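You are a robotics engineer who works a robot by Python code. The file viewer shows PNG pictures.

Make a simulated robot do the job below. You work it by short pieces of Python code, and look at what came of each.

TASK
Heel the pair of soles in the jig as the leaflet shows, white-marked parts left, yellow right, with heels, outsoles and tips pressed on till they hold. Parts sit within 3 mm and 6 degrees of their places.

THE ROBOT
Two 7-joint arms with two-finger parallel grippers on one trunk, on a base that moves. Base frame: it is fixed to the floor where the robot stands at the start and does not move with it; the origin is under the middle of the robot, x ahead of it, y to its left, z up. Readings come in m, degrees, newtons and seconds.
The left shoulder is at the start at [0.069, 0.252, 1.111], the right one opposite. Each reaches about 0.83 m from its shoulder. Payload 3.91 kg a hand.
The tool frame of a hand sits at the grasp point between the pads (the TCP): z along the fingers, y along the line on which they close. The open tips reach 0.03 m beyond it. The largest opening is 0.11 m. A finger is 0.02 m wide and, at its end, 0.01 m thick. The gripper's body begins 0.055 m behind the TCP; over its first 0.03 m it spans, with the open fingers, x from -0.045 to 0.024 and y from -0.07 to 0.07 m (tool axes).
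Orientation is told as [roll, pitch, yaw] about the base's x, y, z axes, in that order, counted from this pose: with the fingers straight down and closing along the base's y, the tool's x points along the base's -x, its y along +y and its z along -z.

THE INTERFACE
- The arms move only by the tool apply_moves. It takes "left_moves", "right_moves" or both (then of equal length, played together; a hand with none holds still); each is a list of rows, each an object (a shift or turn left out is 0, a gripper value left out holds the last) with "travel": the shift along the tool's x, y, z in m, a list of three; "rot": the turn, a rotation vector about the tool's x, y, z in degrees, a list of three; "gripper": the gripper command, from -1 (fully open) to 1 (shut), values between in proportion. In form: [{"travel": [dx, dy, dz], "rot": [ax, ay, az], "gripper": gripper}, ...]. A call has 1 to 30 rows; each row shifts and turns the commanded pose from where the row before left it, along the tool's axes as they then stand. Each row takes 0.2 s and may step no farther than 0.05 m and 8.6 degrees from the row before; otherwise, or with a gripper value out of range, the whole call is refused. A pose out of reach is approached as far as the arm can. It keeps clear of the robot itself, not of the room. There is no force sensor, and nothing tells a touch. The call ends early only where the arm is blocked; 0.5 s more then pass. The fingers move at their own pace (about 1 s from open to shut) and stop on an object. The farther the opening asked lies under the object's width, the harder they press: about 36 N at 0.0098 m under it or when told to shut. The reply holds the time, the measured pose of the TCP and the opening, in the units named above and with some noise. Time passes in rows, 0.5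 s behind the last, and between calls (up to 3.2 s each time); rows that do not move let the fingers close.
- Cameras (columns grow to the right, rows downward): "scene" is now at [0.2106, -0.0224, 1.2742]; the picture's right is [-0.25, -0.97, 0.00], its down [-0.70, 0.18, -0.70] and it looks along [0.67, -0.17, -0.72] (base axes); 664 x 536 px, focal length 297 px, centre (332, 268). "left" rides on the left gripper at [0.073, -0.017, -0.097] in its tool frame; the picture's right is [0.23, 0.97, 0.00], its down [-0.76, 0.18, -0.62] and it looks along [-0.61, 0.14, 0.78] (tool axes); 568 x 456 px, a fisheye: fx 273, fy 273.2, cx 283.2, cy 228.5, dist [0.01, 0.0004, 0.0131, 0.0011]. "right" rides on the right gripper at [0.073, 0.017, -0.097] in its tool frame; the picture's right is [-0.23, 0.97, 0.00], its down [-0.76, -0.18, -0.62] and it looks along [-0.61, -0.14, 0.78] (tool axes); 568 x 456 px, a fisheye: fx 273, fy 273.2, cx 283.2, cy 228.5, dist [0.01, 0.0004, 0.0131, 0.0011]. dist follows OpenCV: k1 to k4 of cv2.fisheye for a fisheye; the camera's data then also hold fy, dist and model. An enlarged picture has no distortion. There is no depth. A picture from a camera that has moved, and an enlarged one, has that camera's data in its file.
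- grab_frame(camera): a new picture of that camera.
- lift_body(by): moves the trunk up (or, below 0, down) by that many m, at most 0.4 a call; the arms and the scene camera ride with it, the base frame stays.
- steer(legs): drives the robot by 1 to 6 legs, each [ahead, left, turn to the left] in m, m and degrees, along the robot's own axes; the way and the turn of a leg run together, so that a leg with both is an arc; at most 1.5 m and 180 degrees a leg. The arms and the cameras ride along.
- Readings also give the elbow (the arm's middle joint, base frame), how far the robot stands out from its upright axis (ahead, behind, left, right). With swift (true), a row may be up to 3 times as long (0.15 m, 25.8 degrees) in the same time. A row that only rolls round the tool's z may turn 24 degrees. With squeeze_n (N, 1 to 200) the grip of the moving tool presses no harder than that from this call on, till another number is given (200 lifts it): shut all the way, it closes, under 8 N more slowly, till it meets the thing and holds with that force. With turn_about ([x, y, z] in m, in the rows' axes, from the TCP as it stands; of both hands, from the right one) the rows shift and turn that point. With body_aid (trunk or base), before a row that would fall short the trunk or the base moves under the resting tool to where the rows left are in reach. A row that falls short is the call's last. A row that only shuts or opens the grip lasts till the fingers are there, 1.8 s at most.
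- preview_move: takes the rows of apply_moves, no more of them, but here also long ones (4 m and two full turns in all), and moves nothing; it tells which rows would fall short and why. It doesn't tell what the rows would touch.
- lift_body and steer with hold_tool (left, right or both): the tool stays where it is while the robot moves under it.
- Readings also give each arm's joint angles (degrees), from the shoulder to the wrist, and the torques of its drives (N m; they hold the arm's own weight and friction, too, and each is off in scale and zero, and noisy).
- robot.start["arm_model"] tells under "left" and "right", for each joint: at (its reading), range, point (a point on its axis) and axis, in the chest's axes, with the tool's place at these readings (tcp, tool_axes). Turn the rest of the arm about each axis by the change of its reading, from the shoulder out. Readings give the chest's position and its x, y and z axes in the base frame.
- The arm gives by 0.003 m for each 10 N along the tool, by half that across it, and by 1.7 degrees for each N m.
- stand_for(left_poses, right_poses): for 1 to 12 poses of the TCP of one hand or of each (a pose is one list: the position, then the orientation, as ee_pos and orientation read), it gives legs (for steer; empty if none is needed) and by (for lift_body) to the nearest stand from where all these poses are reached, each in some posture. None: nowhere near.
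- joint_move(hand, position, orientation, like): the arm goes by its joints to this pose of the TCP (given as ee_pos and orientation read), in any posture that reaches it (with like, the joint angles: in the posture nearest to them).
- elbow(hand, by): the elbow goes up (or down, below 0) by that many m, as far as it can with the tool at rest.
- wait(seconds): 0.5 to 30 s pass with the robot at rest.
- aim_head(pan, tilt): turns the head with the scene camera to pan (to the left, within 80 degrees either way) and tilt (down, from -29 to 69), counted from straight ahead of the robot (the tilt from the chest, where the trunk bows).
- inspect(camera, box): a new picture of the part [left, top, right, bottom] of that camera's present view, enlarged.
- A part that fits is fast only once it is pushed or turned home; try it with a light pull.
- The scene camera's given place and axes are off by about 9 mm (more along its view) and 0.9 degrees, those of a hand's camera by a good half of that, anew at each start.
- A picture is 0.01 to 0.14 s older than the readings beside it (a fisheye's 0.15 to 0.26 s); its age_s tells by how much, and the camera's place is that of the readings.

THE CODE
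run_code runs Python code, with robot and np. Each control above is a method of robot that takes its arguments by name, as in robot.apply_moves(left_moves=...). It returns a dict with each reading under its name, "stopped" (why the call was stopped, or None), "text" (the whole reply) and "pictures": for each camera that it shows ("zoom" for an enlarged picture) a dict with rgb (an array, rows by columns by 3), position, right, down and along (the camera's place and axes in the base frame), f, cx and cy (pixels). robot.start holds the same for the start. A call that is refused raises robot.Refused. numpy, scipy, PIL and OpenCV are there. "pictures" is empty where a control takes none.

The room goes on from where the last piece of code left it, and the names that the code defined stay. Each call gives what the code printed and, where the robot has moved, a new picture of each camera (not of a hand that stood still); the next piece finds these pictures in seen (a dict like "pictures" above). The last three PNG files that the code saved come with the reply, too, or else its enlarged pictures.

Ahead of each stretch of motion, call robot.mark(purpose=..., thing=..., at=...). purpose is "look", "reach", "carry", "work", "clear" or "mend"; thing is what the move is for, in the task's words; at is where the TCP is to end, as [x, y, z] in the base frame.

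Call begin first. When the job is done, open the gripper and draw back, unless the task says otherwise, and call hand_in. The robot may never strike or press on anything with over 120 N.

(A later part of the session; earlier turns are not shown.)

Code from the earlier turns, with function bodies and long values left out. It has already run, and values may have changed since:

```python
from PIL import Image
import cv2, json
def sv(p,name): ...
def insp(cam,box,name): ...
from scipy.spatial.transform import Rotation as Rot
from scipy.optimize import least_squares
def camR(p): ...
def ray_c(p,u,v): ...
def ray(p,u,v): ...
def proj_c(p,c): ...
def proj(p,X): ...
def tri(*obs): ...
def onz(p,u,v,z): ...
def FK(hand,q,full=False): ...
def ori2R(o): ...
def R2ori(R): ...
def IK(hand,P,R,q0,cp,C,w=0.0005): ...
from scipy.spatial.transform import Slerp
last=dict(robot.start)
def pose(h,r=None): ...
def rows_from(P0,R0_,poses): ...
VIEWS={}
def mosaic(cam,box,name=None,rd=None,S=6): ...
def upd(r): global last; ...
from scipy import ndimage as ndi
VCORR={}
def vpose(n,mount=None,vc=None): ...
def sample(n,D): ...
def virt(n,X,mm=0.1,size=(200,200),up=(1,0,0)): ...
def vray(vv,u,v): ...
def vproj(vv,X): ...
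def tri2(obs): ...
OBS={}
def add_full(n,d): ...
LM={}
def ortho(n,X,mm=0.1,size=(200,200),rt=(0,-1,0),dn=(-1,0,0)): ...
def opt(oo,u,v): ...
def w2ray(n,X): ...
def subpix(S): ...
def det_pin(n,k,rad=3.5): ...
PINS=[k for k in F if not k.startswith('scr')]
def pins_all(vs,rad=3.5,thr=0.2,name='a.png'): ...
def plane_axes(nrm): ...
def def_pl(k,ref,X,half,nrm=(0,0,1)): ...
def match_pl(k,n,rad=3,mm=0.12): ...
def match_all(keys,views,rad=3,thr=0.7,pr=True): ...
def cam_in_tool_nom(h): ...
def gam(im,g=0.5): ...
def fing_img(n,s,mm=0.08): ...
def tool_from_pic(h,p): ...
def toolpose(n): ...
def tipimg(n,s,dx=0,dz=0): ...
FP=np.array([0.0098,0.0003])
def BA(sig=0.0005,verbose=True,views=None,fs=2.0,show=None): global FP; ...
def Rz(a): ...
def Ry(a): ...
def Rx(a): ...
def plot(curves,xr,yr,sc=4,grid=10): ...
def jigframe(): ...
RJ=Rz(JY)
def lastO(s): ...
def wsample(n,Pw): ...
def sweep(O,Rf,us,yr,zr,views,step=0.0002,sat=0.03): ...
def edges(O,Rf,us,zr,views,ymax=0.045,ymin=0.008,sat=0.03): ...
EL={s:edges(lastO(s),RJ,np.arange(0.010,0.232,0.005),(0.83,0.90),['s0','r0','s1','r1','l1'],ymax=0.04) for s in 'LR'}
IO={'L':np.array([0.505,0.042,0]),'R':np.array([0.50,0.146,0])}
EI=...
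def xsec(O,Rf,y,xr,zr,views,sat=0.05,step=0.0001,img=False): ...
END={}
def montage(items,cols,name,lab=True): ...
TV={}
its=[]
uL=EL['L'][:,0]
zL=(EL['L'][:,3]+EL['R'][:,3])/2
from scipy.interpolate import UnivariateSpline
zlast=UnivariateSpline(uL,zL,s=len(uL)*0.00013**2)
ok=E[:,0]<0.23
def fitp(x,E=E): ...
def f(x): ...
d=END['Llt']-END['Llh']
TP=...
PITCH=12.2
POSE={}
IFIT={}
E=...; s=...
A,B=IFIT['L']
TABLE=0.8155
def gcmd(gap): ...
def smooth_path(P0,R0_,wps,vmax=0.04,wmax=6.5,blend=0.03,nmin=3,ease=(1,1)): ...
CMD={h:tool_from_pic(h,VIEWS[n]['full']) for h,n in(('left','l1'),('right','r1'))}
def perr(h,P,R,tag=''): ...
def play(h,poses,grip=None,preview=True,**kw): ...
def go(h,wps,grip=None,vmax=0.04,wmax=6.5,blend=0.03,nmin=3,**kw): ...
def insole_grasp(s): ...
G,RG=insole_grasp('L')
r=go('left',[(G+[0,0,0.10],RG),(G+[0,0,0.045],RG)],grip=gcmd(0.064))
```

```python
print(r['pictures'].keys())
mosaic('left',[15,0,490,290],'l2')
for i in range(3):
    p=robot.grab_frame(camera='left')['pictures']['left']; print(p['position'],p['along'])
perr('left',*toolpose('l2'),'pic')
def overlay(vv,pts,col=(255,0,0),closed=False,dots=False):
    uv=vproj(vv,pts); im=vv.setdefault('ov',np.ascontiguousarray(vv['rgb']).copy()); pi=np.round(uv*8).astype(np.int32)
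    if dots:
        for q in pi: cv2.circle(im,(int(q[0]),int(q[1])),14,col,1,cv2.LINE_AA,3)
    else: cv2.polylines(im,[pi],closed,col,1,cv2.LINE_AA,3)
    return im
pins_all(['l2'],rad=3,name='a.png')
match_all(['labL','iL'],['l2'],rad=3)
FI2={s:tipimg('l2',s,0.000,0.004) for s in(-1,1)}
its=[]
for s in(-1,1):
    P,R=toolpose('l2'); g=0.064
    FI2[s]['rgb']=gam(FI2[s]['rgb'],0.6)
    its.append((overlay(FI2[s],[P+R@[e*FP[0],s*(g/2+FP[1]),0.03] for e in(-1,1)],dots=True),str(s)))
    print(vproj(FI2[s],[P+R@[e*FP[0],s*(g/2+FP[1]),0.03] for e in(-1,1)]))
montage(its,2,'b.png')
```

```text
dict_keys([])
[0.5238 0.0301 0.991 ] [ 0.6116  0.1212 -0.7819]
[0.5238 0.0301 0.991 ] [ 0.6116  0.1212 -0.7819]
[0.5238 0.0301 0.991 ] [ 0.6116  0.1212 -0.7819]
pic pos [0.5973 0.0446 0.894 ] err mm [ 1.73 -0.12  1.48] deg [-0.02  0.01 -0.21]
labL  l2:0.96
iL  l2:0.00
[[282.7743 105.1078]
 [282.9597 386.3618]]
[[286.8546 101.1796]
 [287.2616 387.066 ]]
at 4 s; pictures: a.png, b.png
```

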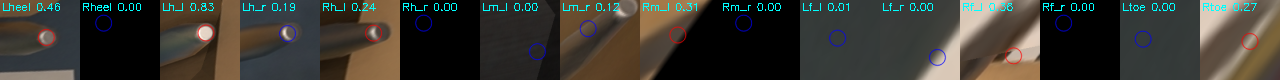

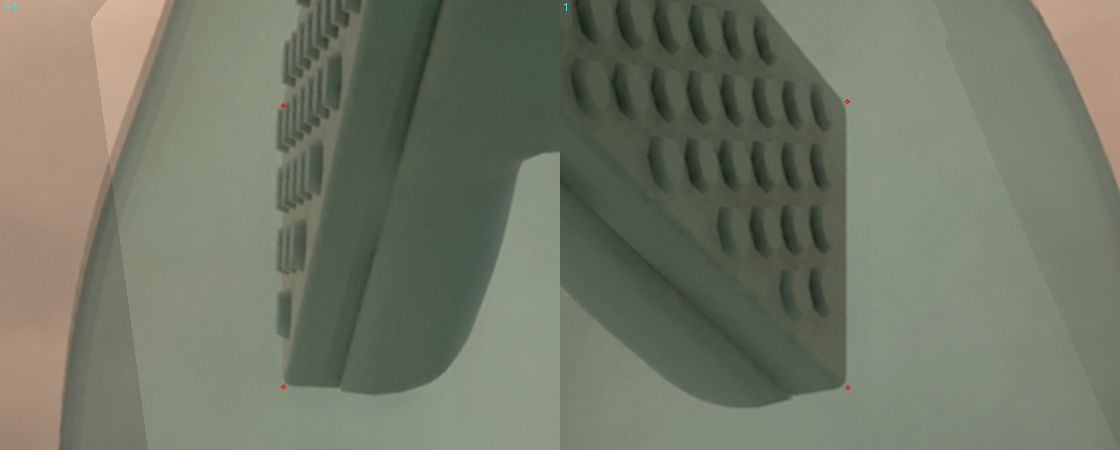

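```python
for k in PINS:
    if k not in('Lheel','Lh_l'): OBS.pop((k,'l2'),None)
from scipy.interpolate import splprep, splev
def zi_top(u): return zlast(np.clip(u,0.0,0.24))+0.004
def edge_meas(n,Xw,Tw,Nw,rng=1.5,step=0.05,mode='max',minstr=0.02,sig=0.15,test=None):
    """Xw points, Tw tangents, Nw outward normals (world). returns offsets in mm across the line of sight, strength, geometry"""
    o,R=vpose(n); d=Xw-o; L=np.linalg.norm(d,axis=1); a=d/L[:,None]
    m=np.cross(a,Tw); sn=np.linalg.norm(m,axis=1); m/=sn[:,None]; m*=np.sign((m*Nw).sum(1))[:,None]
    ts=np.arange(-rng-0.8,rng+0.8,step)
    im=0
    for dt in(-0.4,0,0.4):
        Pw=Xw[:,None]+m[:,None]*ts[None,:,None]/1000+Tw[:,None]*dt/1000; im=im+wsample(n,Pw).astype(np.float32)/3
    g=np.linalg.norm(ndi.gaussian_filter1d(np.log(im+15),sig/step,axis=1,order=1),axis=2)/step*0.2
    off=np.full(len(Xw),np.nan);stg=np.zeros(len(Xw)); k=int(0.5/step)
    for i in range(len(Xw)):
        gi=g[i]; pk=np.where((gi[1:-1]>gi[:-2])&(gi[1:-1]>=gi[2:])&(gi[1:-1]>minstr)&(np.abs(ts[1:-1])<=rng))[0]+1
        if test is not None: pk=np.array([j for j in pk if test(im[i,max(j-k,0)],im[i,min(j+k,len(ts)-1)])],int)
        if len(pk)==0 or sn[i]<0.3: continue
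        if mode=='first': j=pk[gi[pk]>0.3*gi[pk].max()][0]
        elif mode=='last': j=pk[gi[pk]>0.3*gi[pk].max()][-1]
        elif mode=='near': j=pk[np.argmax(gi[pk]*np.exp(-0.5*(ts[pk]/(0.6*rng))**2))]
        else: j=pk[np.argmax(gi[pk])]
        off[i]=ts[j]+step*(gi[j-1]-gi[j+1])/(2*(gi[j-1]-2*gi[j]+gi[j+1])); stg[i]=gi[j]
    Q=Xw+m*np.nan_to_num(off)[:,None]/1000; nrm=np.cross(Q-o,Tw); nrm/=np.linalg.norm(nrm,axis=1)[:,None]; nrm*=np.sign((nrm*m).sum(1))[:,None]
    return off,stg,nrm,(nrm*o).sum(1)
def curve_frames(X,closed=True):
    T=(np.roll(X,-1,0)-np.roll(X,1,0)) if closed else np.gradient(X,axis=0); T/=np.linalg.norm(T,axis=1)[:,None]
    return T
def outline_model(ul,yl,yr,uh,ut,zf,ds=0.002):
    """counter-clockwise from above: heel -> right side -> toe -> left side"""
    pts=np.vstack([[uh,0],[uh+0.0002,-0.004],np.c_[ul,yr],[ut,yr[-1]+0.002],[ut,yl[-1]-0.002],np.c_[ul,yl][::-1],[uh+0.0002,0.004],[uh,0]])
    s=np.r_[0,np.cumsum(np.linalg.norm(np.diff(pts,axis=0),axis=1))]; ss=np.arange(0,s[-1]-ds/2,ds)
    q=np.c_[np.interp(ss,s,pts[:,0]),np.interp(ss,s,pts[:,1])]
    return np.c_[q,zf(q[:,0])]
def frames(X,zf):
    T=curve_frames(X); sl=(zf(X[:,0]+1e-4)-zf(X[:,0]-1e-4))/2e-4; up=np.c_[-sl,0*sl,1+0*sl]
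    N=np.cross(T,up); N/=np.linalg.norm(N,axis=1)[:,None]; return T,N
peach=lambda a,b:(a[0]>a[1]*1.12)&(a[0]>70)&(a.sum()>b.sum()*1.03)
def refine_outline(X,zf,Op,Rp,views,test,it=3,rng=1.5,mode='first'):
    for _ in range(it):
        T,N=frames(X,zf); num=np.zeros(len(X));den=np.zeros(len(X)); al=[]
        for n in views:
            Xw=X@Rp.T+Op; off,stg,nrm,c=edge_meas(n,Xw,T@Rp.T,N@Rp.T,rng=rng,mode=mode,test=test)
            k=(nrm*(N@Rp.T)).sum(1); al.append(np.where(np.abs(k)>0.5,off/k,np.nan))
        import warnings
        with warnings.catch_warnings():
            warnings.simplefilter('ignore'); d=np.nan_to_num(np.nanmedian(al,axis=0))
        X=X+N*ndi.gaussian_filter1d(d,0.6,mode='wrap')[:,None]/1000; X[:,2]=zf(X[:,0]); rng=max(rng*0.6,0.6)
    return X,np.array(al)
A,B=IFIT['L']
MI=outline_model(A[:,0],A[:,1],B[:,1],0.0037,0.2322,zi_top)
MI,al=refine_outline(MI,zi_top,*POSE['iL'],['l0','l1','s1','r1','s0'],peach)
print(np.nanstd(al,axis=1),np.isfinite(al).sum(1))
def mirror(X): return (X*[1,-1,1])[::-1].copy()
MOD={'iL':(MI,*frames(MI,zi_top))}; Xm=mirror(MI); MOD['iR']=(Xm,*frames(Xm,zi_top))
zl_top=lambda u: zlast(np.clip(u,0,0.24))
ML=outline_model(uL,(EL['L'][:,1]-EL['R'][:,2])/2,(EL['L'][:,2]-EL['R'][:,1])/2,0.0036,0.2322,zl_top)
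tan_=lambda a,b:(a[0]>a[2]*1.3)&(a[0]>60)
ML,al=refine_outline(ML,zl_top,lastO('L'),RJ,['s0','r0','l1','s1','r1'],tan_,mode='near')
print(np.nanstd(al,axis=1),np.isfinite(al).sum(1))
MOD['lL']=(ML,*frames(ML,zl_top)); Xm=mirror(ML); MOD['lR']=(Xm,*frames(Xm,zl_top))
Image.fromarray(plot([(MI[:,0]*1000,MI[:,1]*1000,0,'.-'),(ML[:,0]*1000,ML[:,1]*1000,1,'.-')],(-10,250),(-50,50))).save('a.png')
def fit_pose(model,Op,Rp,views,test=None,rngs=(3,2,1,0.6),mode='first',sel=None,pts=(),prior=(0.005,5),pivot=None,pr=True,minstr=0.02,fs=0.12):
    """model=(X,T,N); pts: [(view, ray_cam, Xpart, weight)]; returns Op,Rp"""
    X,T,N=model
    if sel is not None: X,T,N=X[sel],T[sel],N[sel]
    piv=X.mean(0) if pivot is None else np.array(pivot); c0=Rp@piv+Op; R00=Rp.copy(); x=np.zeros(6)
    def P_(x):
        R=Rot.from_rotvec(x[:3]).as_matrix()@R00; return c0+x[3:]-R@piv,R
    pr_=np.r_[np.radians(prior[1])*np.ones(3),prior[0]*np.ones(3)]
    for rng in rngs:
        O,R=P_(x); I=[];NN=[];CC=[];VV=[]
        for vi,n in enumerate(views):
            off,stg,nrm,c=edge_meas(n,X@R.T+O,T@R.T,N@R.T,rng=rng,mode=mode,test=test,minstr=minstr); ok=np.isfinite(off)
            I+=list(np.where(ok)[0]);NN+=list(nrm[ok]);CC+=list(c[ok]);VV+=[vi]*ok.sum()
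        I=np.array(I,int);NN=np.array(NN).reshape(-1,3);CC=np.array(CC);VV=np.array(VV)
        pp=[(vpose(n)[0],vpose(n)[1]@d,np.array(Xp),w) for n,d,Xp,w in pts]
        def f(x):
            O,R=P_(x); r=(((X[I]@R.T+O)*NN).sum(1)-CC)*1000
            return np.concatenate([r]+[np.cross(R@Xp+O-o,d)*1000*w for o,d,Xp,w in pp]+[x/pr_*0.15])
        s=least_squares(f,x,loss='cauchy',f_scale=max(fs,rng*0.2),x_scale=0.001); x=s.x
    r=s.fun[:len(I)]; inl=np.abs(r)<0.35
    if pr:
        sd=np.sqrt(np.diag(np.linalg.inv(s.jac.T@s.jac)))*0.2
        print('fit: drot',np.degrees(x[:3]).round(2),'dpos',(x[3:]*1000).round(2),'sd',np.degrees(sd[:3]).round(2),(sd[3:]*1000).round(2),'inl',[(int((inl&(VV==v)).sum()),int((VV==v).sum())) for v in range(len(views))],'rms',r[inl].std().round(3) if inl.any() else None,'pts',np.abs(s.fun[len(I):-6]).reshape(-1,3).max(1).round(2) if pp else '')
    return P_(x)
for s in 'LR':
    for vw in (['l0','l1','s0','s1','r1','r0'],['l2']):
        res=fit_pose(MOD['i'+s],*POSE['i'+s],vw,peach,pivot=[0.09,0,0.868])
        if len(vw)>1: POSE['i'+s]=res
_=fit_pose(MOD['lL'],lastO('L'),RJ,['l2'],tan_,mode='near')
```

```text
[0.1065 0.0831 0.0595 0.1313 0.1655] [219 267 267 267 165]
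[0.1124 0.1154 0.074  0.07   0.0686] [239 240 257 247 257]
fit: drot [-0.03 -0.01 -0.01] dpos [-0.03 -0.03  0.1 ] sd [0.04 0.02 0.01] [0.03 0.02 0.04] inl [(219, 219), (267, 267), (172, 174), (267, 267), (263, 267), (111, 111)] rms 0.095 pts 
fit: drot [-0.11 -0.15  0.01] dpos [0.56 1.2  1.8 ] sd [0.17 0.11 0.03] [0.08 0.03 0.14] inl [(205, 207)] rms 0.071 pts 
fit: drot [-0.01  0.01  0.1 ] dpos [ 0.   -0.03  0.05] sd [0.04 0.03 0.02] [0.04 0.03 0.05] inl [(223, 225), (253, 256), (267, 267), (224, 226), (228, 241), (215, 219)] rms 0.131 pts 
fit: drot [-0.35  0.02  0.07] dpos [0.58 1.09 2.14] sd [0.18 0.14 0.11] [0.08 0.2  0.3 ] inl [(178, 178)] rms 0.085 pts 
fit: drot [ 0.07 -0.02  0.08] dpos [0.55 1.22 2.42] sd [0.16 0.18 0.17] [0.13 0.17 0.2 ] inl [(167, 167)] rms 0.078 pts
at 4 s; pictures: a.png
```

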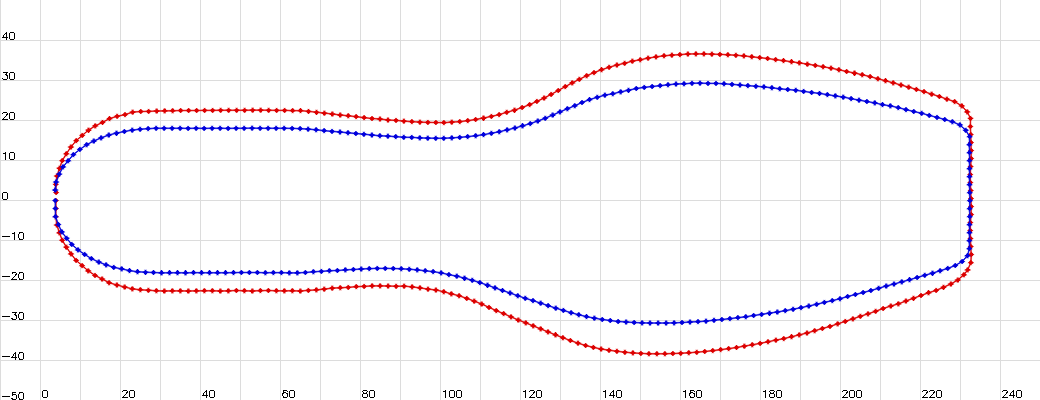

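```python
def register(n,statics,lms=None,rngs=(3,1.5,0.8),pr=True,sr=0.001,stp=0.002):
    x=VCORR.get(n,np.zeros(6)).copy()
    lms=[k for (k,v) in OBS if v==n and k in LM] if lms is None else lms
    for rng in rngs:
        VCORR[n]=x; o,R=vpose(n); XX=[];NC=[];ID=[]
        for si,(model,Op,Rp,test,mode,sel) in enumerate(statics):
            X,T,N=model
            if sel is not None: X,T,N=X[sel],T[sel],N[sel]
            Xw=X@Rp.T+Op; off,stg,nrm,c=edge_meas(n,Xw,T@Rp.T,N@Rp.T,rng=rng,mode=mode,test=test); ok=np.isfinite(off)
            XX+=list(Xw[ok]);NC+=list(nrm[ok]@R);ID+=[si]*ok.sum()
        XX=np.array(XX).reshape(-1,3);NC=np.array(NC).reshape(-1,3);ID=np.array(ID)
        def f(x):
            o,R=vpose(n,vc=x); r=(((XX-o)@R)*NC).sum(1)*1000
            return np.concatenate([r]+[np.cross((LM[k]-o)@R,OBS[k,n])*1000*1.5 for k in lms]+[x[:3]/sr*0.5,x[3:]/stp*0.2])
        s=least_squares(f,x,loss='cauchy',f_scale=max(0.15,rng*0.2),x_scale=0.001); x=s.x
    VCORR[n]=x; r=s.fun[:len(XX)]; inl=np.abs(r)<0.35
    if pr:
        sd=np.sqrt(np.diag(np.linalg.inv(s.jac.T@s.jac)))*0.2
        print('reg',n,np.degrees(x[:3]).round(3),(x[3:]*1000).round(2),'sd',(sd[3:]*1000).round(2),'inl',[(int((inl&(ID==v)).sum()),int((ID==v).sum())) for v in range(len(statics))],'rms',r[inl].std().round(3) if inl.any() else None,'lm',dict(zip(lms,(np.linalg.norm(s.fun[len(XX):-6].reshape(-1,3),axis=1)/1.5).round(2).tolist())))
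ST={'lL':(MOD['lL'],lastO('L'),RJ,tan_,'near',None),'lR':(MOD['lR'],lastO('R'),RJ,tan_,'near',None)}
def st_ins(s,sel=None): return (MOD['i'+s],*POSE['i'+s],peach,'first',sel)
register('l2',[ST['lL'],st_ins('L'),st_ins('R')])
perr('left',*toolpose('l2'),'true')
CMD['left']=toolpose('l2')
G,RG=insole_grasp('L')
ps=smooth_path(*CMD['left'],[(G,RG)],vmax=0.02)
r=play('left',ps)
r=play('left',[(G,RG)],grip=1.0,squeeze_n=30)
```

```text
reg l2 [ 0.099  0.003 -0.013] [-0.57 -1.42 -2.22] sd [0.06 0.06 0.04] inl [(166, 167), (205, 207), (178, 178)] rms 0.083 lm {'Lheel': 0.16, 'Lh_l': 0.38, 'labL': 0.22}
true pos [0.5967 0.0433 0.8918] err mm [ 1.16 -1.39 -0.72] deg [ 0.08  0.02 -0.22]
rows 4 t 5.6 stopped None gap 0.0636 q [111.7, 41.6, -96.8, 133.0, 78.0, -85.2, 90.6] tau [13.99, 1.02, 6.89, 0.54, -0.08, 0.13, 0.04] chest [0.2945, -0.0996, 1.1198]
read pos [0.594  0.0446 0.8502] err mm [-1.55 -0.07  2.7 ] deg [-0.1   0.    0.25]
rows 1 t 6.9 stopped None gap 0.0409 q [111.7, 41.6, -96.8, 133.0, 77.9, -85.3, 90.7] tau [13.4, 0.37, 6.5, 0.36, -0.09, 0.16, 0.07] chest [0.2945, -0.0997, 1.1198]
read pos [0.594  0.0445 0.8502] err mm [-1.55 -0.17  2.7 ] deg [-0.1   0.    0.25]
at 7 s; pictures: scene, left
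```

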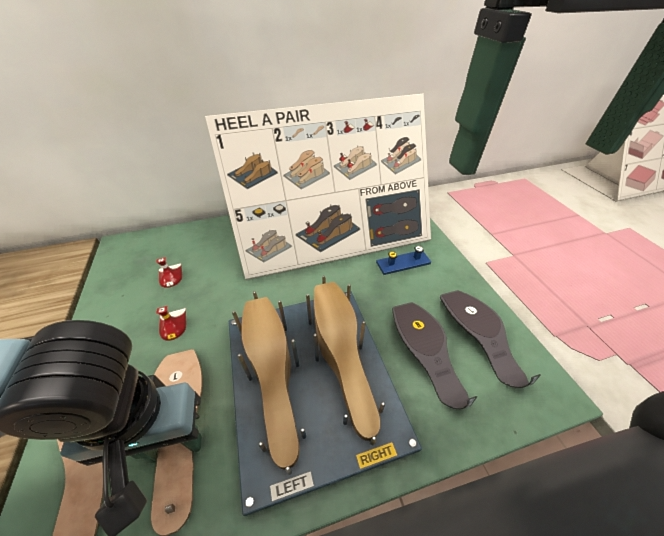

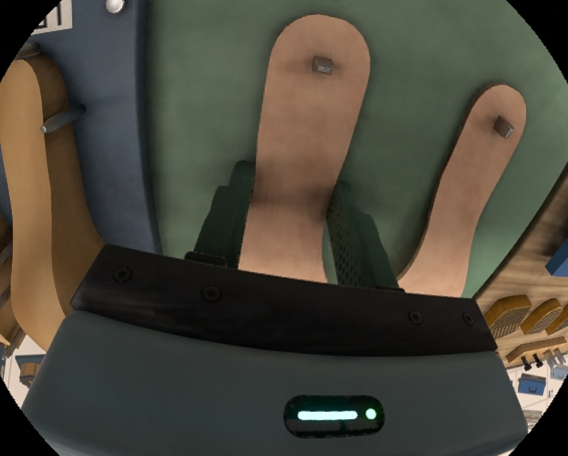

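```python
mosaic('left',[10,0,530,290],'l3')
perr('left',*toolpose('l3'),'pic')
for k in('Lh_l',):
    d,sc,vis=det_pin('l3',k,3.5); print(sc); OBS[k,'l3']=d
register('l3',[ST['lL'],st_ins('R')],rngs=(4,2,1,0.8))
perr('left',*toolpose('l3'),'true')
selh=MOD['iL'][0][:,0]<0.13
res=fit_pose(MOD['iL'],*POSE['iL'],['l3'],peach,pivot=[0.09,0,0.868],sel=selh)
vv=virt('l3',[0.56,0.045,0.82],0.2,(600,700)); Op,Rp=res
im=overlay(vv,MOD['iL'][0]@Rp.T+Op,dots=True); Image.fromarray(im).save('a.png')
```

```text
pic pos [0.594  0.0451 0.8504] err mm [-1.55  0.42  2.9 ] deg [-0.04  0.07  0.24]
0.2793916692332489
reg l3 [ 0.059 -0.164  0.036] [-0.   -1.25 -2.48] sd [0.06 0.13 0.04] inl [(161, 164), (147, 147)] rms 0.096 lm {'Lh_l': 0.61}
true pos [0.5943 0.044  0.8481] err mm [-1.29 -0.69  0.64] deg [ 0.02 -0.09  0.27]
fit: drot [ 0.26  0.27 -0.25] dpos [ 0.27 -0.39 -0.85] sd [0.53 0.51 0.11] [0.12 0.08 0.4 ] inl [(111, 115)] rms 0.072 pts
at 7 s; pictures: a.png
```

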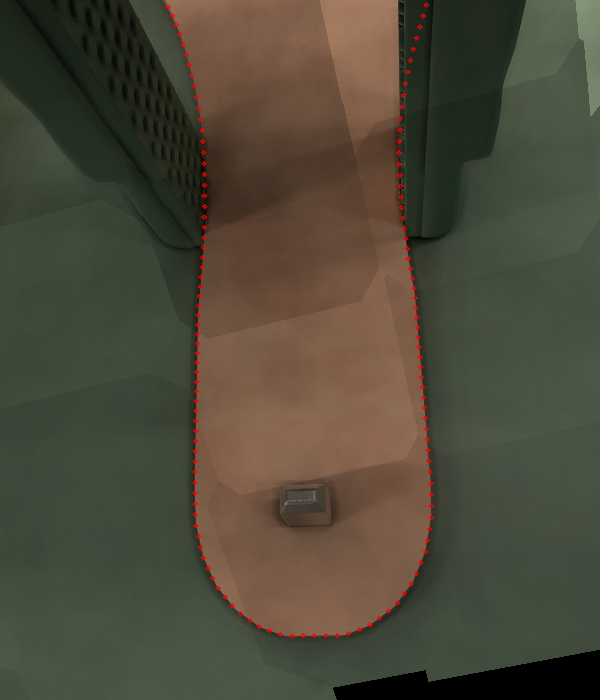

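```python
def rel(A,B):  # B in A's frame
    return A[1].T@(B[0]-A[0]),A[1].T@B[1]
def comp(A,B): return A[0]+A[1]@B[0],A[1]@B[1]
def inv(A): return -A[1].T@A[0],A[1].T
def up(T,dz,dx=0,dy=0): return T[0]+RJ@np.array([dx,dy,dz]),T[1]
# insole still lies on the table: keep its height, pitch and roll from the table pose
res=fit_pose(MOD['iL'],*POSE['iL'],['l3'],peach,pivot=[0.09,0,0.868],sel=selh,prior=(0.002,0.3))
IH=rel(toolpose('l3'),res)
SEAT={s:(lastO(s),RJ) for s in 'LR'}
Tt=comp(SEAT['L'],inv(IH)); print(Tt[0],R2ori(Tt[1]))
CMD['left']=toolpose('l3'); P,R=CMD['left']
robot.mark(purpose='carry',thing='white-marked insole',at=[float(x) for x in Tt[0]])
Rm=Slerp([0,1],Rot.from_matrix([R,Tt[1]]))
r=go('left',[(P+[0,0,0.025],R),(np.r_[P[0]+0.005,P[1]-0.01,Tt[0][2]+0.05],Rm(0.8).as_matrix()),up(Tt,0.05,0,0.005),up(Tt,0.019)],vmax=0.03,blend=0.022)
```

```text
fit: drot [ 0.13  0.15 -0.28] dpos [ 0.25 -0.41 -0.73] sd [0.4  0.41 0.1 ] [0.1  0.07 0.34] inl [(112, 115)] rms 0.074 pts 
[ 0.6116 -0.0961  0.8926] [  0.6301 -12.4121  -1.2411]
rows 12 t 9.6 stopped None gap 0.0409 q [119.7, 14.2, -93.1, 122.9, 77.2, -91.3, 107.4] tau [16.64, 0.08, 8.66, -0.53, -0.3, 0.1, 0.05] chest [0.2935, -0.0995, 1.1209]
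read pos [ 0.612  -0.0946  0.9122] err mm [0.43 1.51 0.6 ] deg [-0.23 -0.08 -0.21]
at 10 s; pictures: scene, left
```

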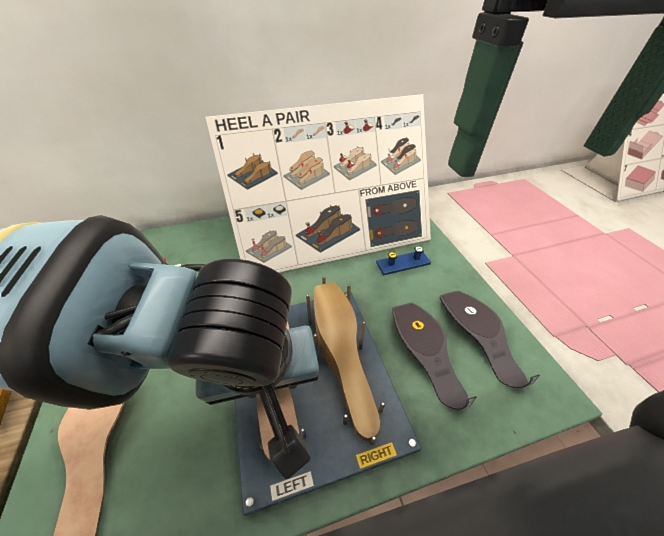

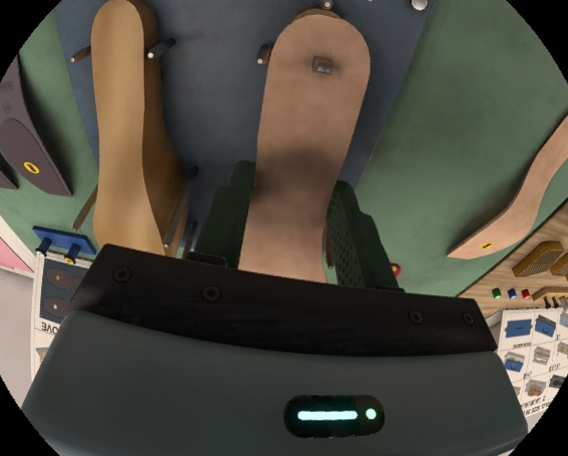

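```python
mosaic('left',[60,0,440,290],'l4'); mosaic('right',[310,0,480,190],'r4')
perr('left',*toolpose('l4'),'pic')
def pins_some(n,ks,rad=3.5,name=None,thr=0.2):
    its=[]
    for k in ks:
        d,sc,vis=det_pin(n,k,rad); OBS.pop((k,n),None)
        if sc>thr: OBS[k,n]=d
        its.append((vis,f'{k} {sc:.2f}'))
    if name: montage(its,8,name)
pins_some('l4',['Lheel','Lh_r','Rh_l','Rh_r'],name='b.png')
register('l4',[ST['lR']])
pins_some('r4',[k for k in PINS if k[0]=='R']+['Lheel','Lh_r','Lm_r','Lf_r']); match_all(['labL','labR'],['r4'])
register('r4',[ST['lR']])
perr('left',*toolpose('l4'),'true')
g=comp(toolpose('l4'),IH)
res1=fit_pose(MOD['iL'],*g,['l4'],peach,pivot=[0.09,0,0.868])
res=fit_pose(MOD['iL'],*g,['l4','r4'],peach,pivot=[0.09,0,0.868])
def report(res,s,pts=((0.0037,0,0.8468),(0.09,0,0.868),(0.2322,0,0.894))):
    d=rel(SEAT[s],res); print('rot',np.degrees(Rot.from_matrix(d[1]).as_rotvec()).round(2),'offs',[((d[0]+d[1]@np.array(p)-p)*1000).round(2) for p in pts])
report(res1,'L');report(res,'L')
vv=virt('r4',[0.64,-0.095,0.89],0.35,(500,750)); Op,Rp=res
im=overlay(vv,MOD['iL'][0]@Rp.T+Op,dots=True); Image.fromarray(im).save('a.png')
```

```text
pic pos [ 0.6128 -0.0952  0.9128] err mm [1.23 0.94 1.17] deg [-0.2  -0.05 -0.22]
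reg l4 [-0.001 -0.009 -0.138] [-0.99  0.5  -0.47] sd [0.13 0.1  0.14] inl [(172, 172)] rms 0.042 lm {'Lheel': 0.18, 'Lh_r': 0.1, 'Rh_l': 0.26, 'Rh_r': 0.25}
labL  r4:0.97
labR  r4:0.98
reg r4 [ 0.006 -0.002 -0.   ] [ 1.4  -0.21  0.78] sd [0.18 0.19 0.14] inl [(257, 257)] rms 0.055 lm {'Rheel': 0.07, 'Rh_l': 0.04, 'Rh_r': 0.04, 'Rm_l': 0.04, 'Rm_r': 0.03, 'Rf_l': 0.11, 'Rf_r': 0.13, 'Rtoe': 0.05, 'Lheel': 0.21, 'Lh_r': 0.51, 'Lm_r': 0.08, 'Lf_r': 0.1, 'labL': 0.14, 'labR': 0.13}
true pos [ 0.6119 -0.0949  0.9123] err mm [0.29 1.22 0.72] deg [-0.2  -0.06 -0.35]
fit: drot [ 0.73 -0.24  0.17] dpos [-0.08 -0.02  0.06] sd [0.47 0.39 0.19] [0.15 0.06 0.33] inl [(112, 113)] rms 0.069 pts 
fit: drot [-0.13 -0.36  0.01] dpos [-0.27  0.06  0.45] sd [0.07 0.09 0.06] [0.08 0.04 0.08] inl [(105, 112), (215, 216)] rms 0.078 pts 
rot [ 0.51 -0.31 -0.19] offs [array([ 0.4 ,  1.53, 19.32]), array([ 0.28,  1.06, 19.79]), array([ 0.14,  0.35, 20.55])]
rot [-0.35 -0.41 -0.35] offs [array([ 0.24,  1.54, 19.56]), array([ 0.09,  1.14, 20.17]), array([-0.1 ,  0.43, 21.18])]
at 10 s; pictures: b.png, a.png
```

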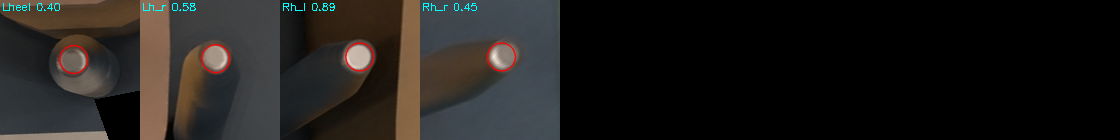

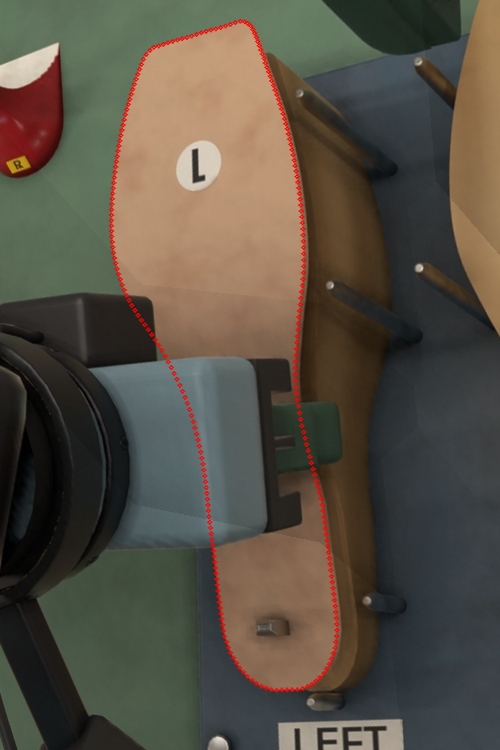

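```python
CMD['left']=toolpose('l4'); IH=rel(toolpose('l4'),res); Tt=comp(SEAT['L'],inv(IH))
ps=[up(Tt,0.017),up(Tt,0.012),up(Tt,0.007),up(Tt,0.003),up(Tt,0.0)]
r=play('left',ps)
mosaic('left',[60,0,440,290],'l5'); mosaic('right',[310,0,480,190],'r5')
pins_some('l5',['Lh_r','Lh_l','Rh_l','Rh_r'],name='b.png')
register('l5',[ST['lR']])
pins_some('r5',[k for k in PINS if k[0]=='R']+['Lheel','Lm_r','Lf_r']); match_all(['labL','labR'],['r5'],pr=False)
register('r5',[ST['lR']])
perr('left',*toolpose('l5'),'true')
res=fit_pose(MOD['iL'],*comp(toolpose('l5'),IH),['l5','r5'],peach,pivot=[0.09,0,0.868]); report(res,'L')
vv=virt('r5',[0.64,-0.095,0.88],0.35,(500,750)); sv(vv,'a.png')
```

```text
rows 5 t 10.8 stopped None gap 0.0409 q [117.7, 13.8, -94.9, 122.3, 74.8, -90.5, 108.0] tau [14.46, 0.14, 7.46, -0.49, 0.01, 0.29, 0.01] chest [0.2934, -0.0995, 1.1209]
read pos [ 0.6118 -0.0948  0.894 ] err mm [-0.2   1.41  1.82] deg [-0.15 -0.15  0.34]
reg l5 [ 0.002  0.087 -0.003] [ 0.34 -0.87 -1.39] sd [0.14 0.11 0.18] inl [(158, 158)] rms 0.05 lm {'Lh_r': 0.48, 'Rh_l': 0.45, 'Rh_r': 0.22}
reg r5 [ 0.011  0.011 -0.016] [ 1.44 -0.21  0.  ] sd [0.3  0.29 0.17] inl [(256, 257)] rms 0.054 lm {'Rheel': 0.08, 'Rh_l': 0.05, 'Rh_r': 0.05, 'Rm_l': 0.08, 'Rm_r': 0.03, 'Rf_l': 0.15, 'Rf_r': 0.14, 'Rtoe': 0.04, 'Lheel': 0.17, 'Lm_r': 0.06, 'Lf_r': 0.12, 'labL': 0.19, 'labR': 0.13}
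true pos [ 0.6109 -0.0963  0.8935] err mm [-1.14 -0.13  1.31] deg [-0.25 -0.1   0.33]
fit: drot [-0.03  0.22 -0.16] dpos [ 0.28 -0.13  0.28] sd [0.08 0.09 0.06] [0.07 0.04 0.08] inl [(109, 114), (204, 208)] rms 0.08 pts 
rot [-0.28  0.13  0.17] offs [array([-0.89, -0.66,  1.79]), array([-0.85, -0.3 ,  1.59]), array([-0.79,  0.25,  1.27])]
at 11 s; pictures: scene, left, b.png, a.png
```

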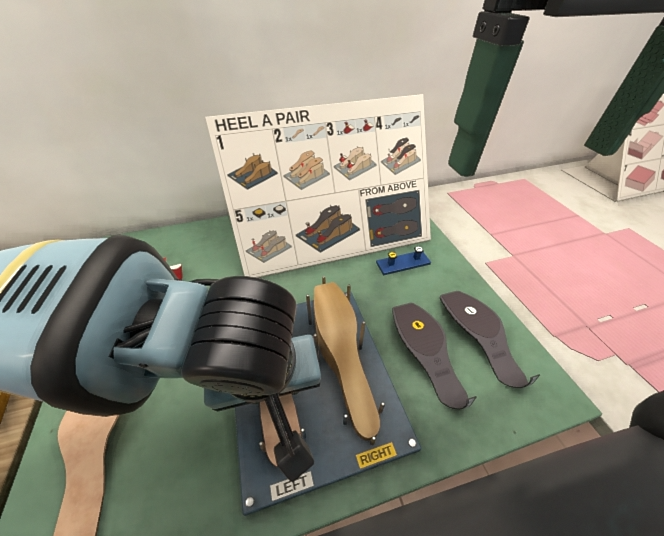

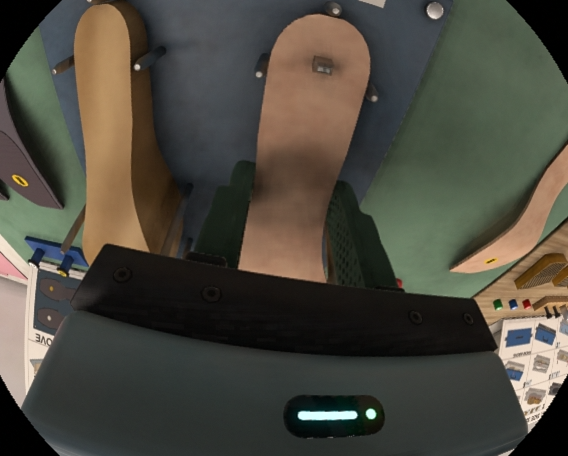

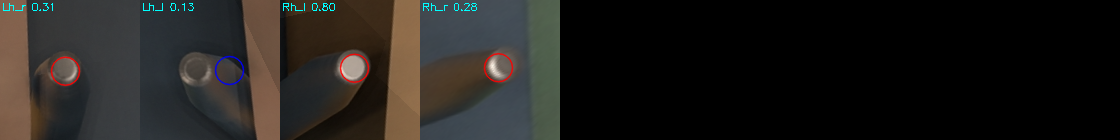

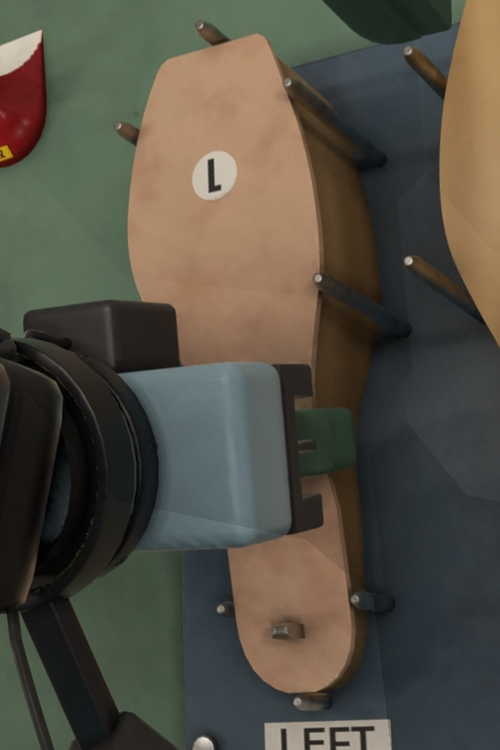

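```python
T=up(CMD['left'],-0.0015,0.0007,0.0002)
r=play('left',[T])
robot.mark(purpose='clear',thing='white-marked insole',at=[float(x) for x in T[0]+[0,0,0.05]])
r=play('left',[T],grip=gcmd(0.064))
G,RG=insole_grasp('R'); print(G,R2ori(RG))
robot.mark(purpose='reach',thing='yellow-marked insole',at=[float(x) for x in G])
P,R=CMD['left']
r=go('left',[(P+[-0.004,0,0.06],R),(G+[0,-0.02,0.09],RG),(G+[0,0,0.035],RG)],vmax=0.045,blend=0.03)
```

```text
rows 1 t 11.3 stopped None gap 0.0409 q [117.7, 13.8, -94.9, 122.2, 74.9, -90.6, 107.9] tau [14.26, 0.4, 7.07, -1.06, -0.47, 0.42, 0.01] chest [0.2933, -0.0995, 1.1205]
read pos [ 0.6119 -0.0948  0.894 ] err mm [-0.79  1.19  3.32] deg [-0.05 -0.15  0.26]
rows 1 t 11.9 stopped None gap 0.0641 q [117.6, 13.8, -95.1, 122.2, 74.5, -90.5, 108.0] tau [15.53, 0.53, 8.35, -0.35, -0.31, 0.15, -0.01] chest [0.2941, -0.1007, 1.1198]
read pos [ 0.6125 -0.095   0.8905] err mm [-0.19  0.99 -0.18] deg [-0.05 -0.15  0.26]
[0.5917 0.1505 0.8475] [0.     0.     5.9163]
rows 11 t 14.4 stopped None gap 0.0641 q [111.0, 64.3, -90.0, 138.9, 82.5, -88.0, 80.6] tau [12.19, 1.34, 7.11, 0.23, -0.16, 0.2, 0.09] chest [0.2943, -0.1002, 1.1221]
read pos [0.5896 0.1521 0.8833] err mm [-2.11  1.65  0.8 ] deg [0.19 0.12 0.18]
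at 14 s; pictures: scene, left
```

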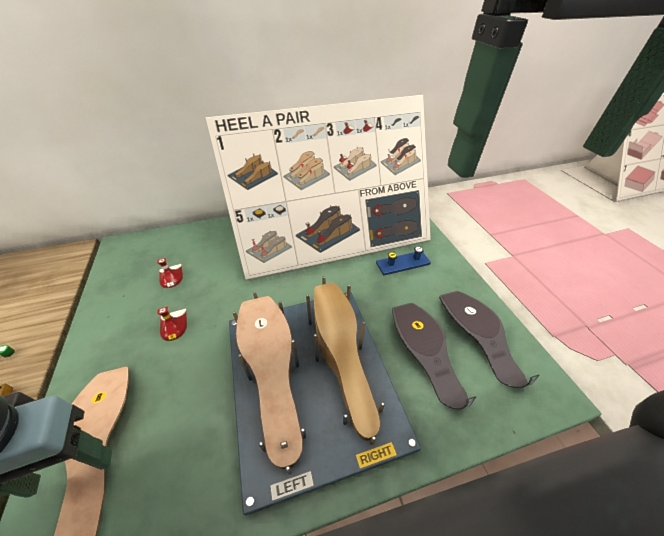

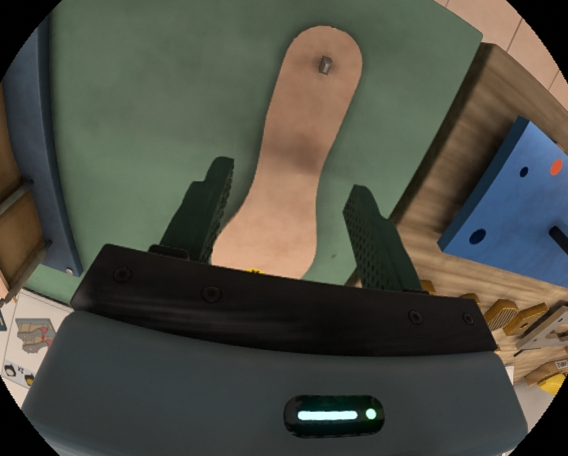

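```python
mosaic('left',[190,10,390,290],'l6'); mosaic('right',[310,0,480,190],'r6'); mosaic('scene',[225,270,425,515],'s6')
for n in('r6','s6'):
    pins_some(n,PINS); match_all(['labL','labR'],[n],pr=False); register(n,[ST['lR']])
res=fit_pose(MOD['iL'],*SEAT['L'],['r6','s6'],peach,pivot=[0.09,0,0.868]); report(res,'L'); POSE['iL']=res
perr('left',*toolpose('l6'),'pic')
register('l6',[st_ins('R')])
perr('left',*toolpose('l6'),'true')
montage([(virt(n,[0.64,-0.095,0.88],0.35,(350,750))['rgb'],n) for n in('r6','s6')],2,'a.png')
```

```text
reg r6 [ 0.08   0.033 -0.011] [ 1.59 -0.67 -0.1 ] sd [0.5  0.44 0.27] inl [(257, 257)] rms 0.05 lm {'Lheel': 0.05, 'Rheel': 0.04, 'Lh_l': 0.06, 'Lh_r': 0.27, 'Rh_l': 0.06, 'Rh_r': 0.07, 'Lm_l': 0.12, 'Lm_r': 0.06, 'Rm_l': 0.05, 'Rm_r': 0.05, 'Lf_l': 0.08, 'Lf_r': 0.13, 'Rf_l': 0.12, 'Rf_r': 0.16, 'Ltoe': 0.08, 'Rtoe': 0.04, 'labL': 0.1, 'labR': 0.09}
reg s6 [-0.004  0.004 -0.011] [ 0.54 -0.41 -0.4 ] sd [0.16 0.19 0.14] inl [(257, 257)] rms 0.045 lm {'Lheel': 0.04, 'Rheel': 0.08, 'Lh_l': 0.06, 'Lh_r': 0.11, 'Rh_l': 0.04, 'Rh_r': 0.07, 'Lm_l': 0.02, 'Lm_r': 0.15, 'Rm_l': 0.08, 'Rm_r': 0.11, 'Lf_l': 0.07, 'Lf_r': 0.08, 'Rf_l': 0.03, 'Rf_r': 0.1, 'Ltoe': 0.05, 'Rtoe': 0.06, 'labL': 0.08, 'labR': 0.11}
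fit: drot [-0.09  0.03  0.22] dpos [-0.46 -0.45 -0.55] sd [0.06 0.04 0.02] [0.03 0.02 0.06] inl [(259, 261), (266, 267)] rms 0.06 pts 
rot [-0.08  0.03  0.22] offs [array([-0.49, -0.8 , -0.49]), array([-0.48, -0.43, -0.55]), array([-0.46,  0.17, -0.63])]
pic pos [0.5897 0.1516 0.8838] err mm [-1.98  1.14  1.27] deg [-0.08  0.15  0.16]
reg l6 [ 0.009 -0.007 -0.057] [-0.38 -2.    1.96] sd [0.11 0.1  0.12] inl [(188, 191)] rms 0.096 lm {}
true pos [0.5894 0.1495 0.8858] err mm [-2.33 -0.92  3.25] deg [-0.07  0.15  0.11]
at 14 s; pictures: a.png
```

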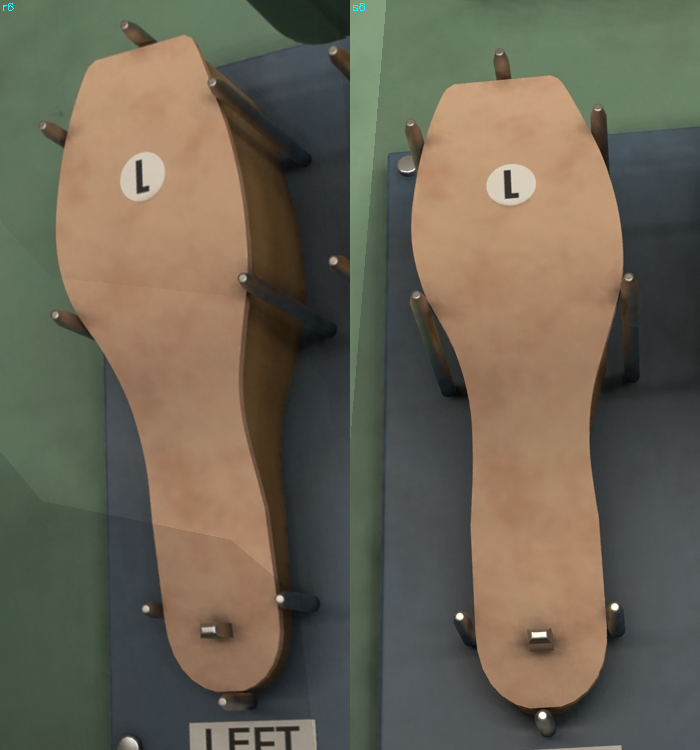

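```python
CMD['left']=toolpose('l6')
G,RG=insole_grasp('R')
r=go('left',[(G+[0.0005,0,0],RG)],vmax=0.02)
r=play('left',[CMD['left']],grip=1.0)
cp=np.array(last['chest position']);C=np.array(last['chest axes']).T
HOV=([0.62,-0.43,1.03],[0,0,40])
for seed in ([110,45,90,130,-80,88,-90],[110,45,90,130,-80,88,90],[110,45,-90,130,80,-88,90],[110,45,90,130,100,-88,90]):
    q,e=IK('right',HOV[0],ori2R(HOV[1]),np.array(seed,float),cp,C); print(q.round(),round(e,3),C@FK('right',q,True)[2][3]+cp)
q,e=IK('right',HOV[0],ori2R(HOV[1]),np.array([115,45,85,125,-85,88,-90.]),cp,C)
qa=np.array(last['right_joint angles'])
for t in np.linspace(0,1,7):
    P,R,pts,_=FK('right',qa+(q-qa)*t,True); print(C@P+cp,R2ori(C@R).round(),C@pts[3]+cp)
for p in Rp if 0 else [[0.61,-0.45,0.85,0,0,2],[0.61,-0.345,0.85,0,0,2],[0.63,-0.095,0.9,0,-13,2],[0.84,-0.42,0.87,0,0,2],[0.555,-0.097,0.93,0,0,2],[0.555,-0.097,0.99,0,0,2]]:
    q1,e=IK('right',p[:3],ori2R(p[3:]),q,cp,C); print(p,q1.round(),round(e,3))
```

```text
rows 4 t 15.5 stopped None gap 0.0636 q [108.5, 63.5, -94.3, 136.8, 76.8, -84.1, 80.1] tau [9.26, 1.5, 4.82, -0.29, -0.1, 0.3, 0.0] chest [0.293, -0.1003, 1.1221]
read pos [0.5929 0.1508 0.8498] err mm [0.69 0.35 2.3 ] deg [ 0.01 -0.1   0.08]
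rows 1 t 16.8 stopped None gap 0.0415 q [108.5, 63.5, -94.2, 136.8, 76.9, -84.2, 80.1] tau [8.77, 0.75, 4.8, -0.03, -0.38, 0.52, 0.09] chest [0.2934, -0.1001, 1.122]
read pos [0.5932 0.1509 0.8498] err mm [0.99 0.45 2.3 ] deg [0.   0.   0.08]
[ 102.   69.  -48.  128.  -79.  114. -161.] 0.0 [ 0.4526 -0.654   1.0896]
[ 169.   72. -129.  117.  -68.   91.  171.] 7.547 [ 0.408  -0.6603  1.1978]
[ 123.   73.  -73.  128.  104. -106.   17.] 0.0 [ 0.4364 -0.6614  1.1305]
[ 102.   69.  -48.  128.  101. -114.   19.] 0.0 [ 0.4525 -0.6541  1.0897]
[ 0.6095 -0.328   1.2004] [ 0. -0.  0.] [ 0.3907 -0.5455  1.373 ]
[ 0.5952 -0.4299  1.1997] [ 1. -3. -6.] [ 0.3309 -0.6019  1.3333]
[ 0.5748 -0.4984  1.168 ] [ 5. -4. -7.] [ 0.2966 -0.6457  1.271 ]
[ 0.5671 -0.5261  1.1189] [ 8. -2. -2.] [ 0.2953 -0.674   1.2003]
[ 0.577  -0.5161  1.0716] [10. -2.  8.] [ 0.327  -0.6849  1.1377]
[ 0.5979 -0.4794  1.0405] [ 7. -2. 23.] [ 0.384  -0.6779  1.0978]
[ 0.62 -0.43  1.03] [ 0. -0. 40.] [ 0.4526 -0.654   1.0896]
[0.61, -0.45, 0.85, 0, 0, 2] [  79.   78.  -62.  131. -103.   87. -131.] 0.0
[0.61, -0.345, 0.85, 0, 0, 2] [  79.   58.  -61.  134. -108.  100. -113.] 0.0
[0.63, -0.095, 0.9, 0, -13, 2] [  93.   10.  -72.  119. -122.  114.  -86.] 0.0
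[0.84, -0.42, 0.87, 0, 0, 2] [  98.   42.  -64.   78. -108.   97. -151.] 0.0
[0.555, -0.097, 0.93, 0, 0, 2] [  98.    8.  -71.  124. -100.  114.  -72.] 0.0
[0.555, -0.097, 0.99, 0, 0, 2] [110.   9. -70. 123. -87. 110. -68.] 0.0
at 17 s; pictures: scene, left
```

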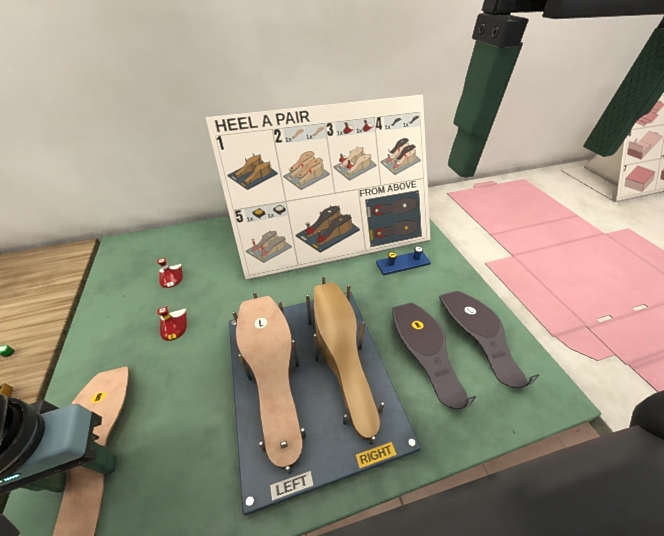

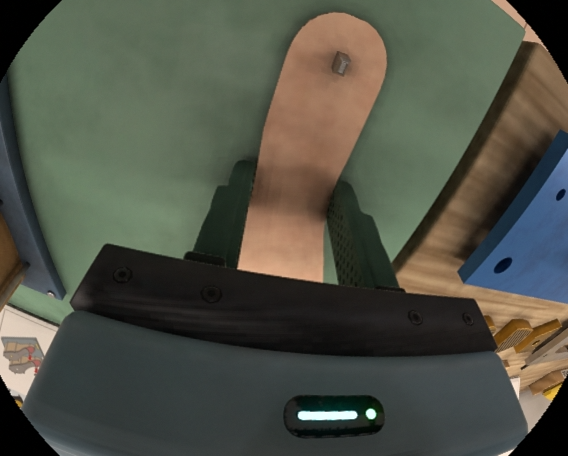

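```python
HOV=([0.62,-0.43,1.03],[0,0,35])
q,e=IK('right',HOV[0],ori2R(HOV[1]),np.array([125,72,-72,128,-76,105,-158.]),cp,C); print(q.round(),e)
robot.mark(purpose='reach',thing='white-marked outsole',at=HOV[0])
r=upd(robot.joint_move(hand='right',position=HOV[0],orientation=HOV[1],like=[float(x) for x in q])); print(r['text'])
CMD['right']=(np.array(HOV[0]),ori2R(HOV[1]))
```

```text
[ 123.   73.  -73.  128.  -76.  106. -158.] 6.329951225606854e-07
time_s: 21.4
left_ee_pos: [0.5932, 0.1509, 0.8498]
left_orientation: [0.0, 0.0, 6.0]
left_finger_gap: 0.0413
left_joint angles: [108.4, 63.5, -94.0, 136.9, 76.9, -84.3, 80.1]
left_joint torques: [8.87, 1.24, 4.74, -0.29, -0.32, 0.53, 0.04]
left_elbow: [0.4815, 0.4356, 1.0791]
right_ee_pos: [0.6203, -0.4303, 1.03]
right_orientation: [0.1, 0.2, 34.9]
right_finger_gap: 0.1101
right_joint angles: [118.7, 72.1, -67.7, 127.6, -76.1, 107.5, -157.2]
right_joint torques: [10.67, -0.24, 6.94, -1.33, 0.03, -0.04, 0.04]
right_elbow: [0.4417, -0.6566, 1.1222]
trunk travel left (down, up): [-0.375, 0.139]
robot x, y, heading: [0.2454, -0.0971, 0.3]
stands out: [0.429, 0.3, 0.6, 0.632]
chest position: [0.2929, -0.1007, 1.12]
chest axes: [[0.8753, 0.0015, -0.4835], [-0.0016, 1.0, 0.0002], [0.4835, 0.0006, 0.8753]]
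head pan, tilt: [-14.5, 45.9]
at 21 s; pictures: scene, right
```

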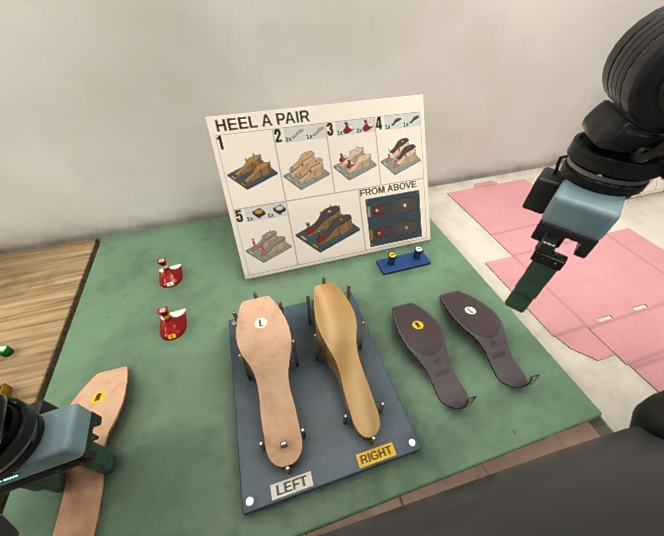

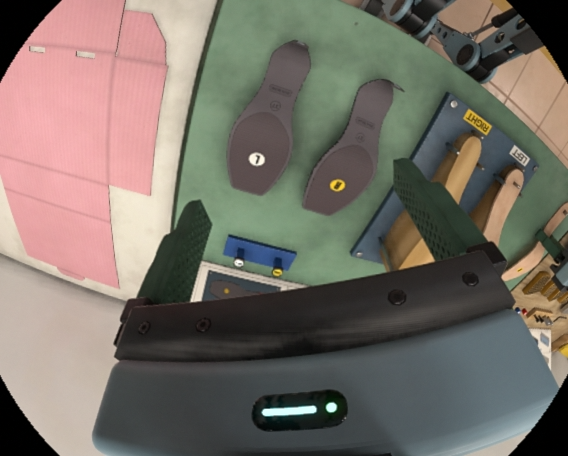

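```python
mosaic('left',[220,0,400,290],'l7'); mosaic('right',[215,30,545,285],'r7')
perr('left',*toolpose('l7'),'pic')
VCORR['l7']=np.r_[0,0,0,CMD['left'][0]-toolpose('l7')[0]]
selh=MOD['iR'][0][:,0]<0.13
res=fit_pose(MOD['iR'],*POSE['iR'],['l7'],peach,pivot=[0.09,0,0.868],sel=selh,prior=(0.003,0.3))
IH=rel(toolpose('l7'),res)
SEAT={s:(lastO(s)+[0,0,-0.0005],RJ) for s in 'LR'}
Tt=comp(SEAT['R'],inv(IH)); print(Tt[0],R2ori(Tt[1]))
CMD['left']=toolpose('l7'); P,R=CMD['left']
robot.mark(purpose='carry',thing='yellow-marked insole',at=[float(x) for x in Tt[0]])
Rm=Slerp([0,1],Rot.from_matrix([R,Tt[1]]))
r=go('left',[(P+[0,0,0.03],R),(np.r_[P[0]+0.01,P[1]-0.09,Tt[0][2]+0.06],Rm(0.85).as_matrix()),up(Tt,0.06,0,0.008),up(Tt,0.019)],vmax=0.04,blend=0.028)
```

```text
pic pos [0.5932 0.1519 0.8509] err mm [0.94 1.46 3.44] deg [-0.11  0.01  0.22]
fit: drot [ 0.15  0.14 -0.09] dpos [-1.14  0.46 -1.48] sd [0.47 0.41 0.11] [0.12 0.07 0.35] inl [(110, 112)] rms 0.059 pts 
[ 0.6185 -0.2046  0.8928] [ -1.1588 -12.2775   6.2892]
rows 14 t 24.6 stopped None gap 0.0412 q [117.9, -4.6, -92.0, 102.6, 76.7, -92.5, 113.1] tau [16.11, 0.44, 8.84, -0.41, -0.43, 0.15, 0.08] chest [0.2934, -0.1005, 1.1198]
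read pos [ 0.6206 -0.2039  0.9083] err mm [ 2.1   0.69 -3.47] deg [ 0.18 -0.2  -0.06]
at 25 s; pictures: scene, left, 331_zoom.png, 332_zoom.png, 333_zoom.png
```

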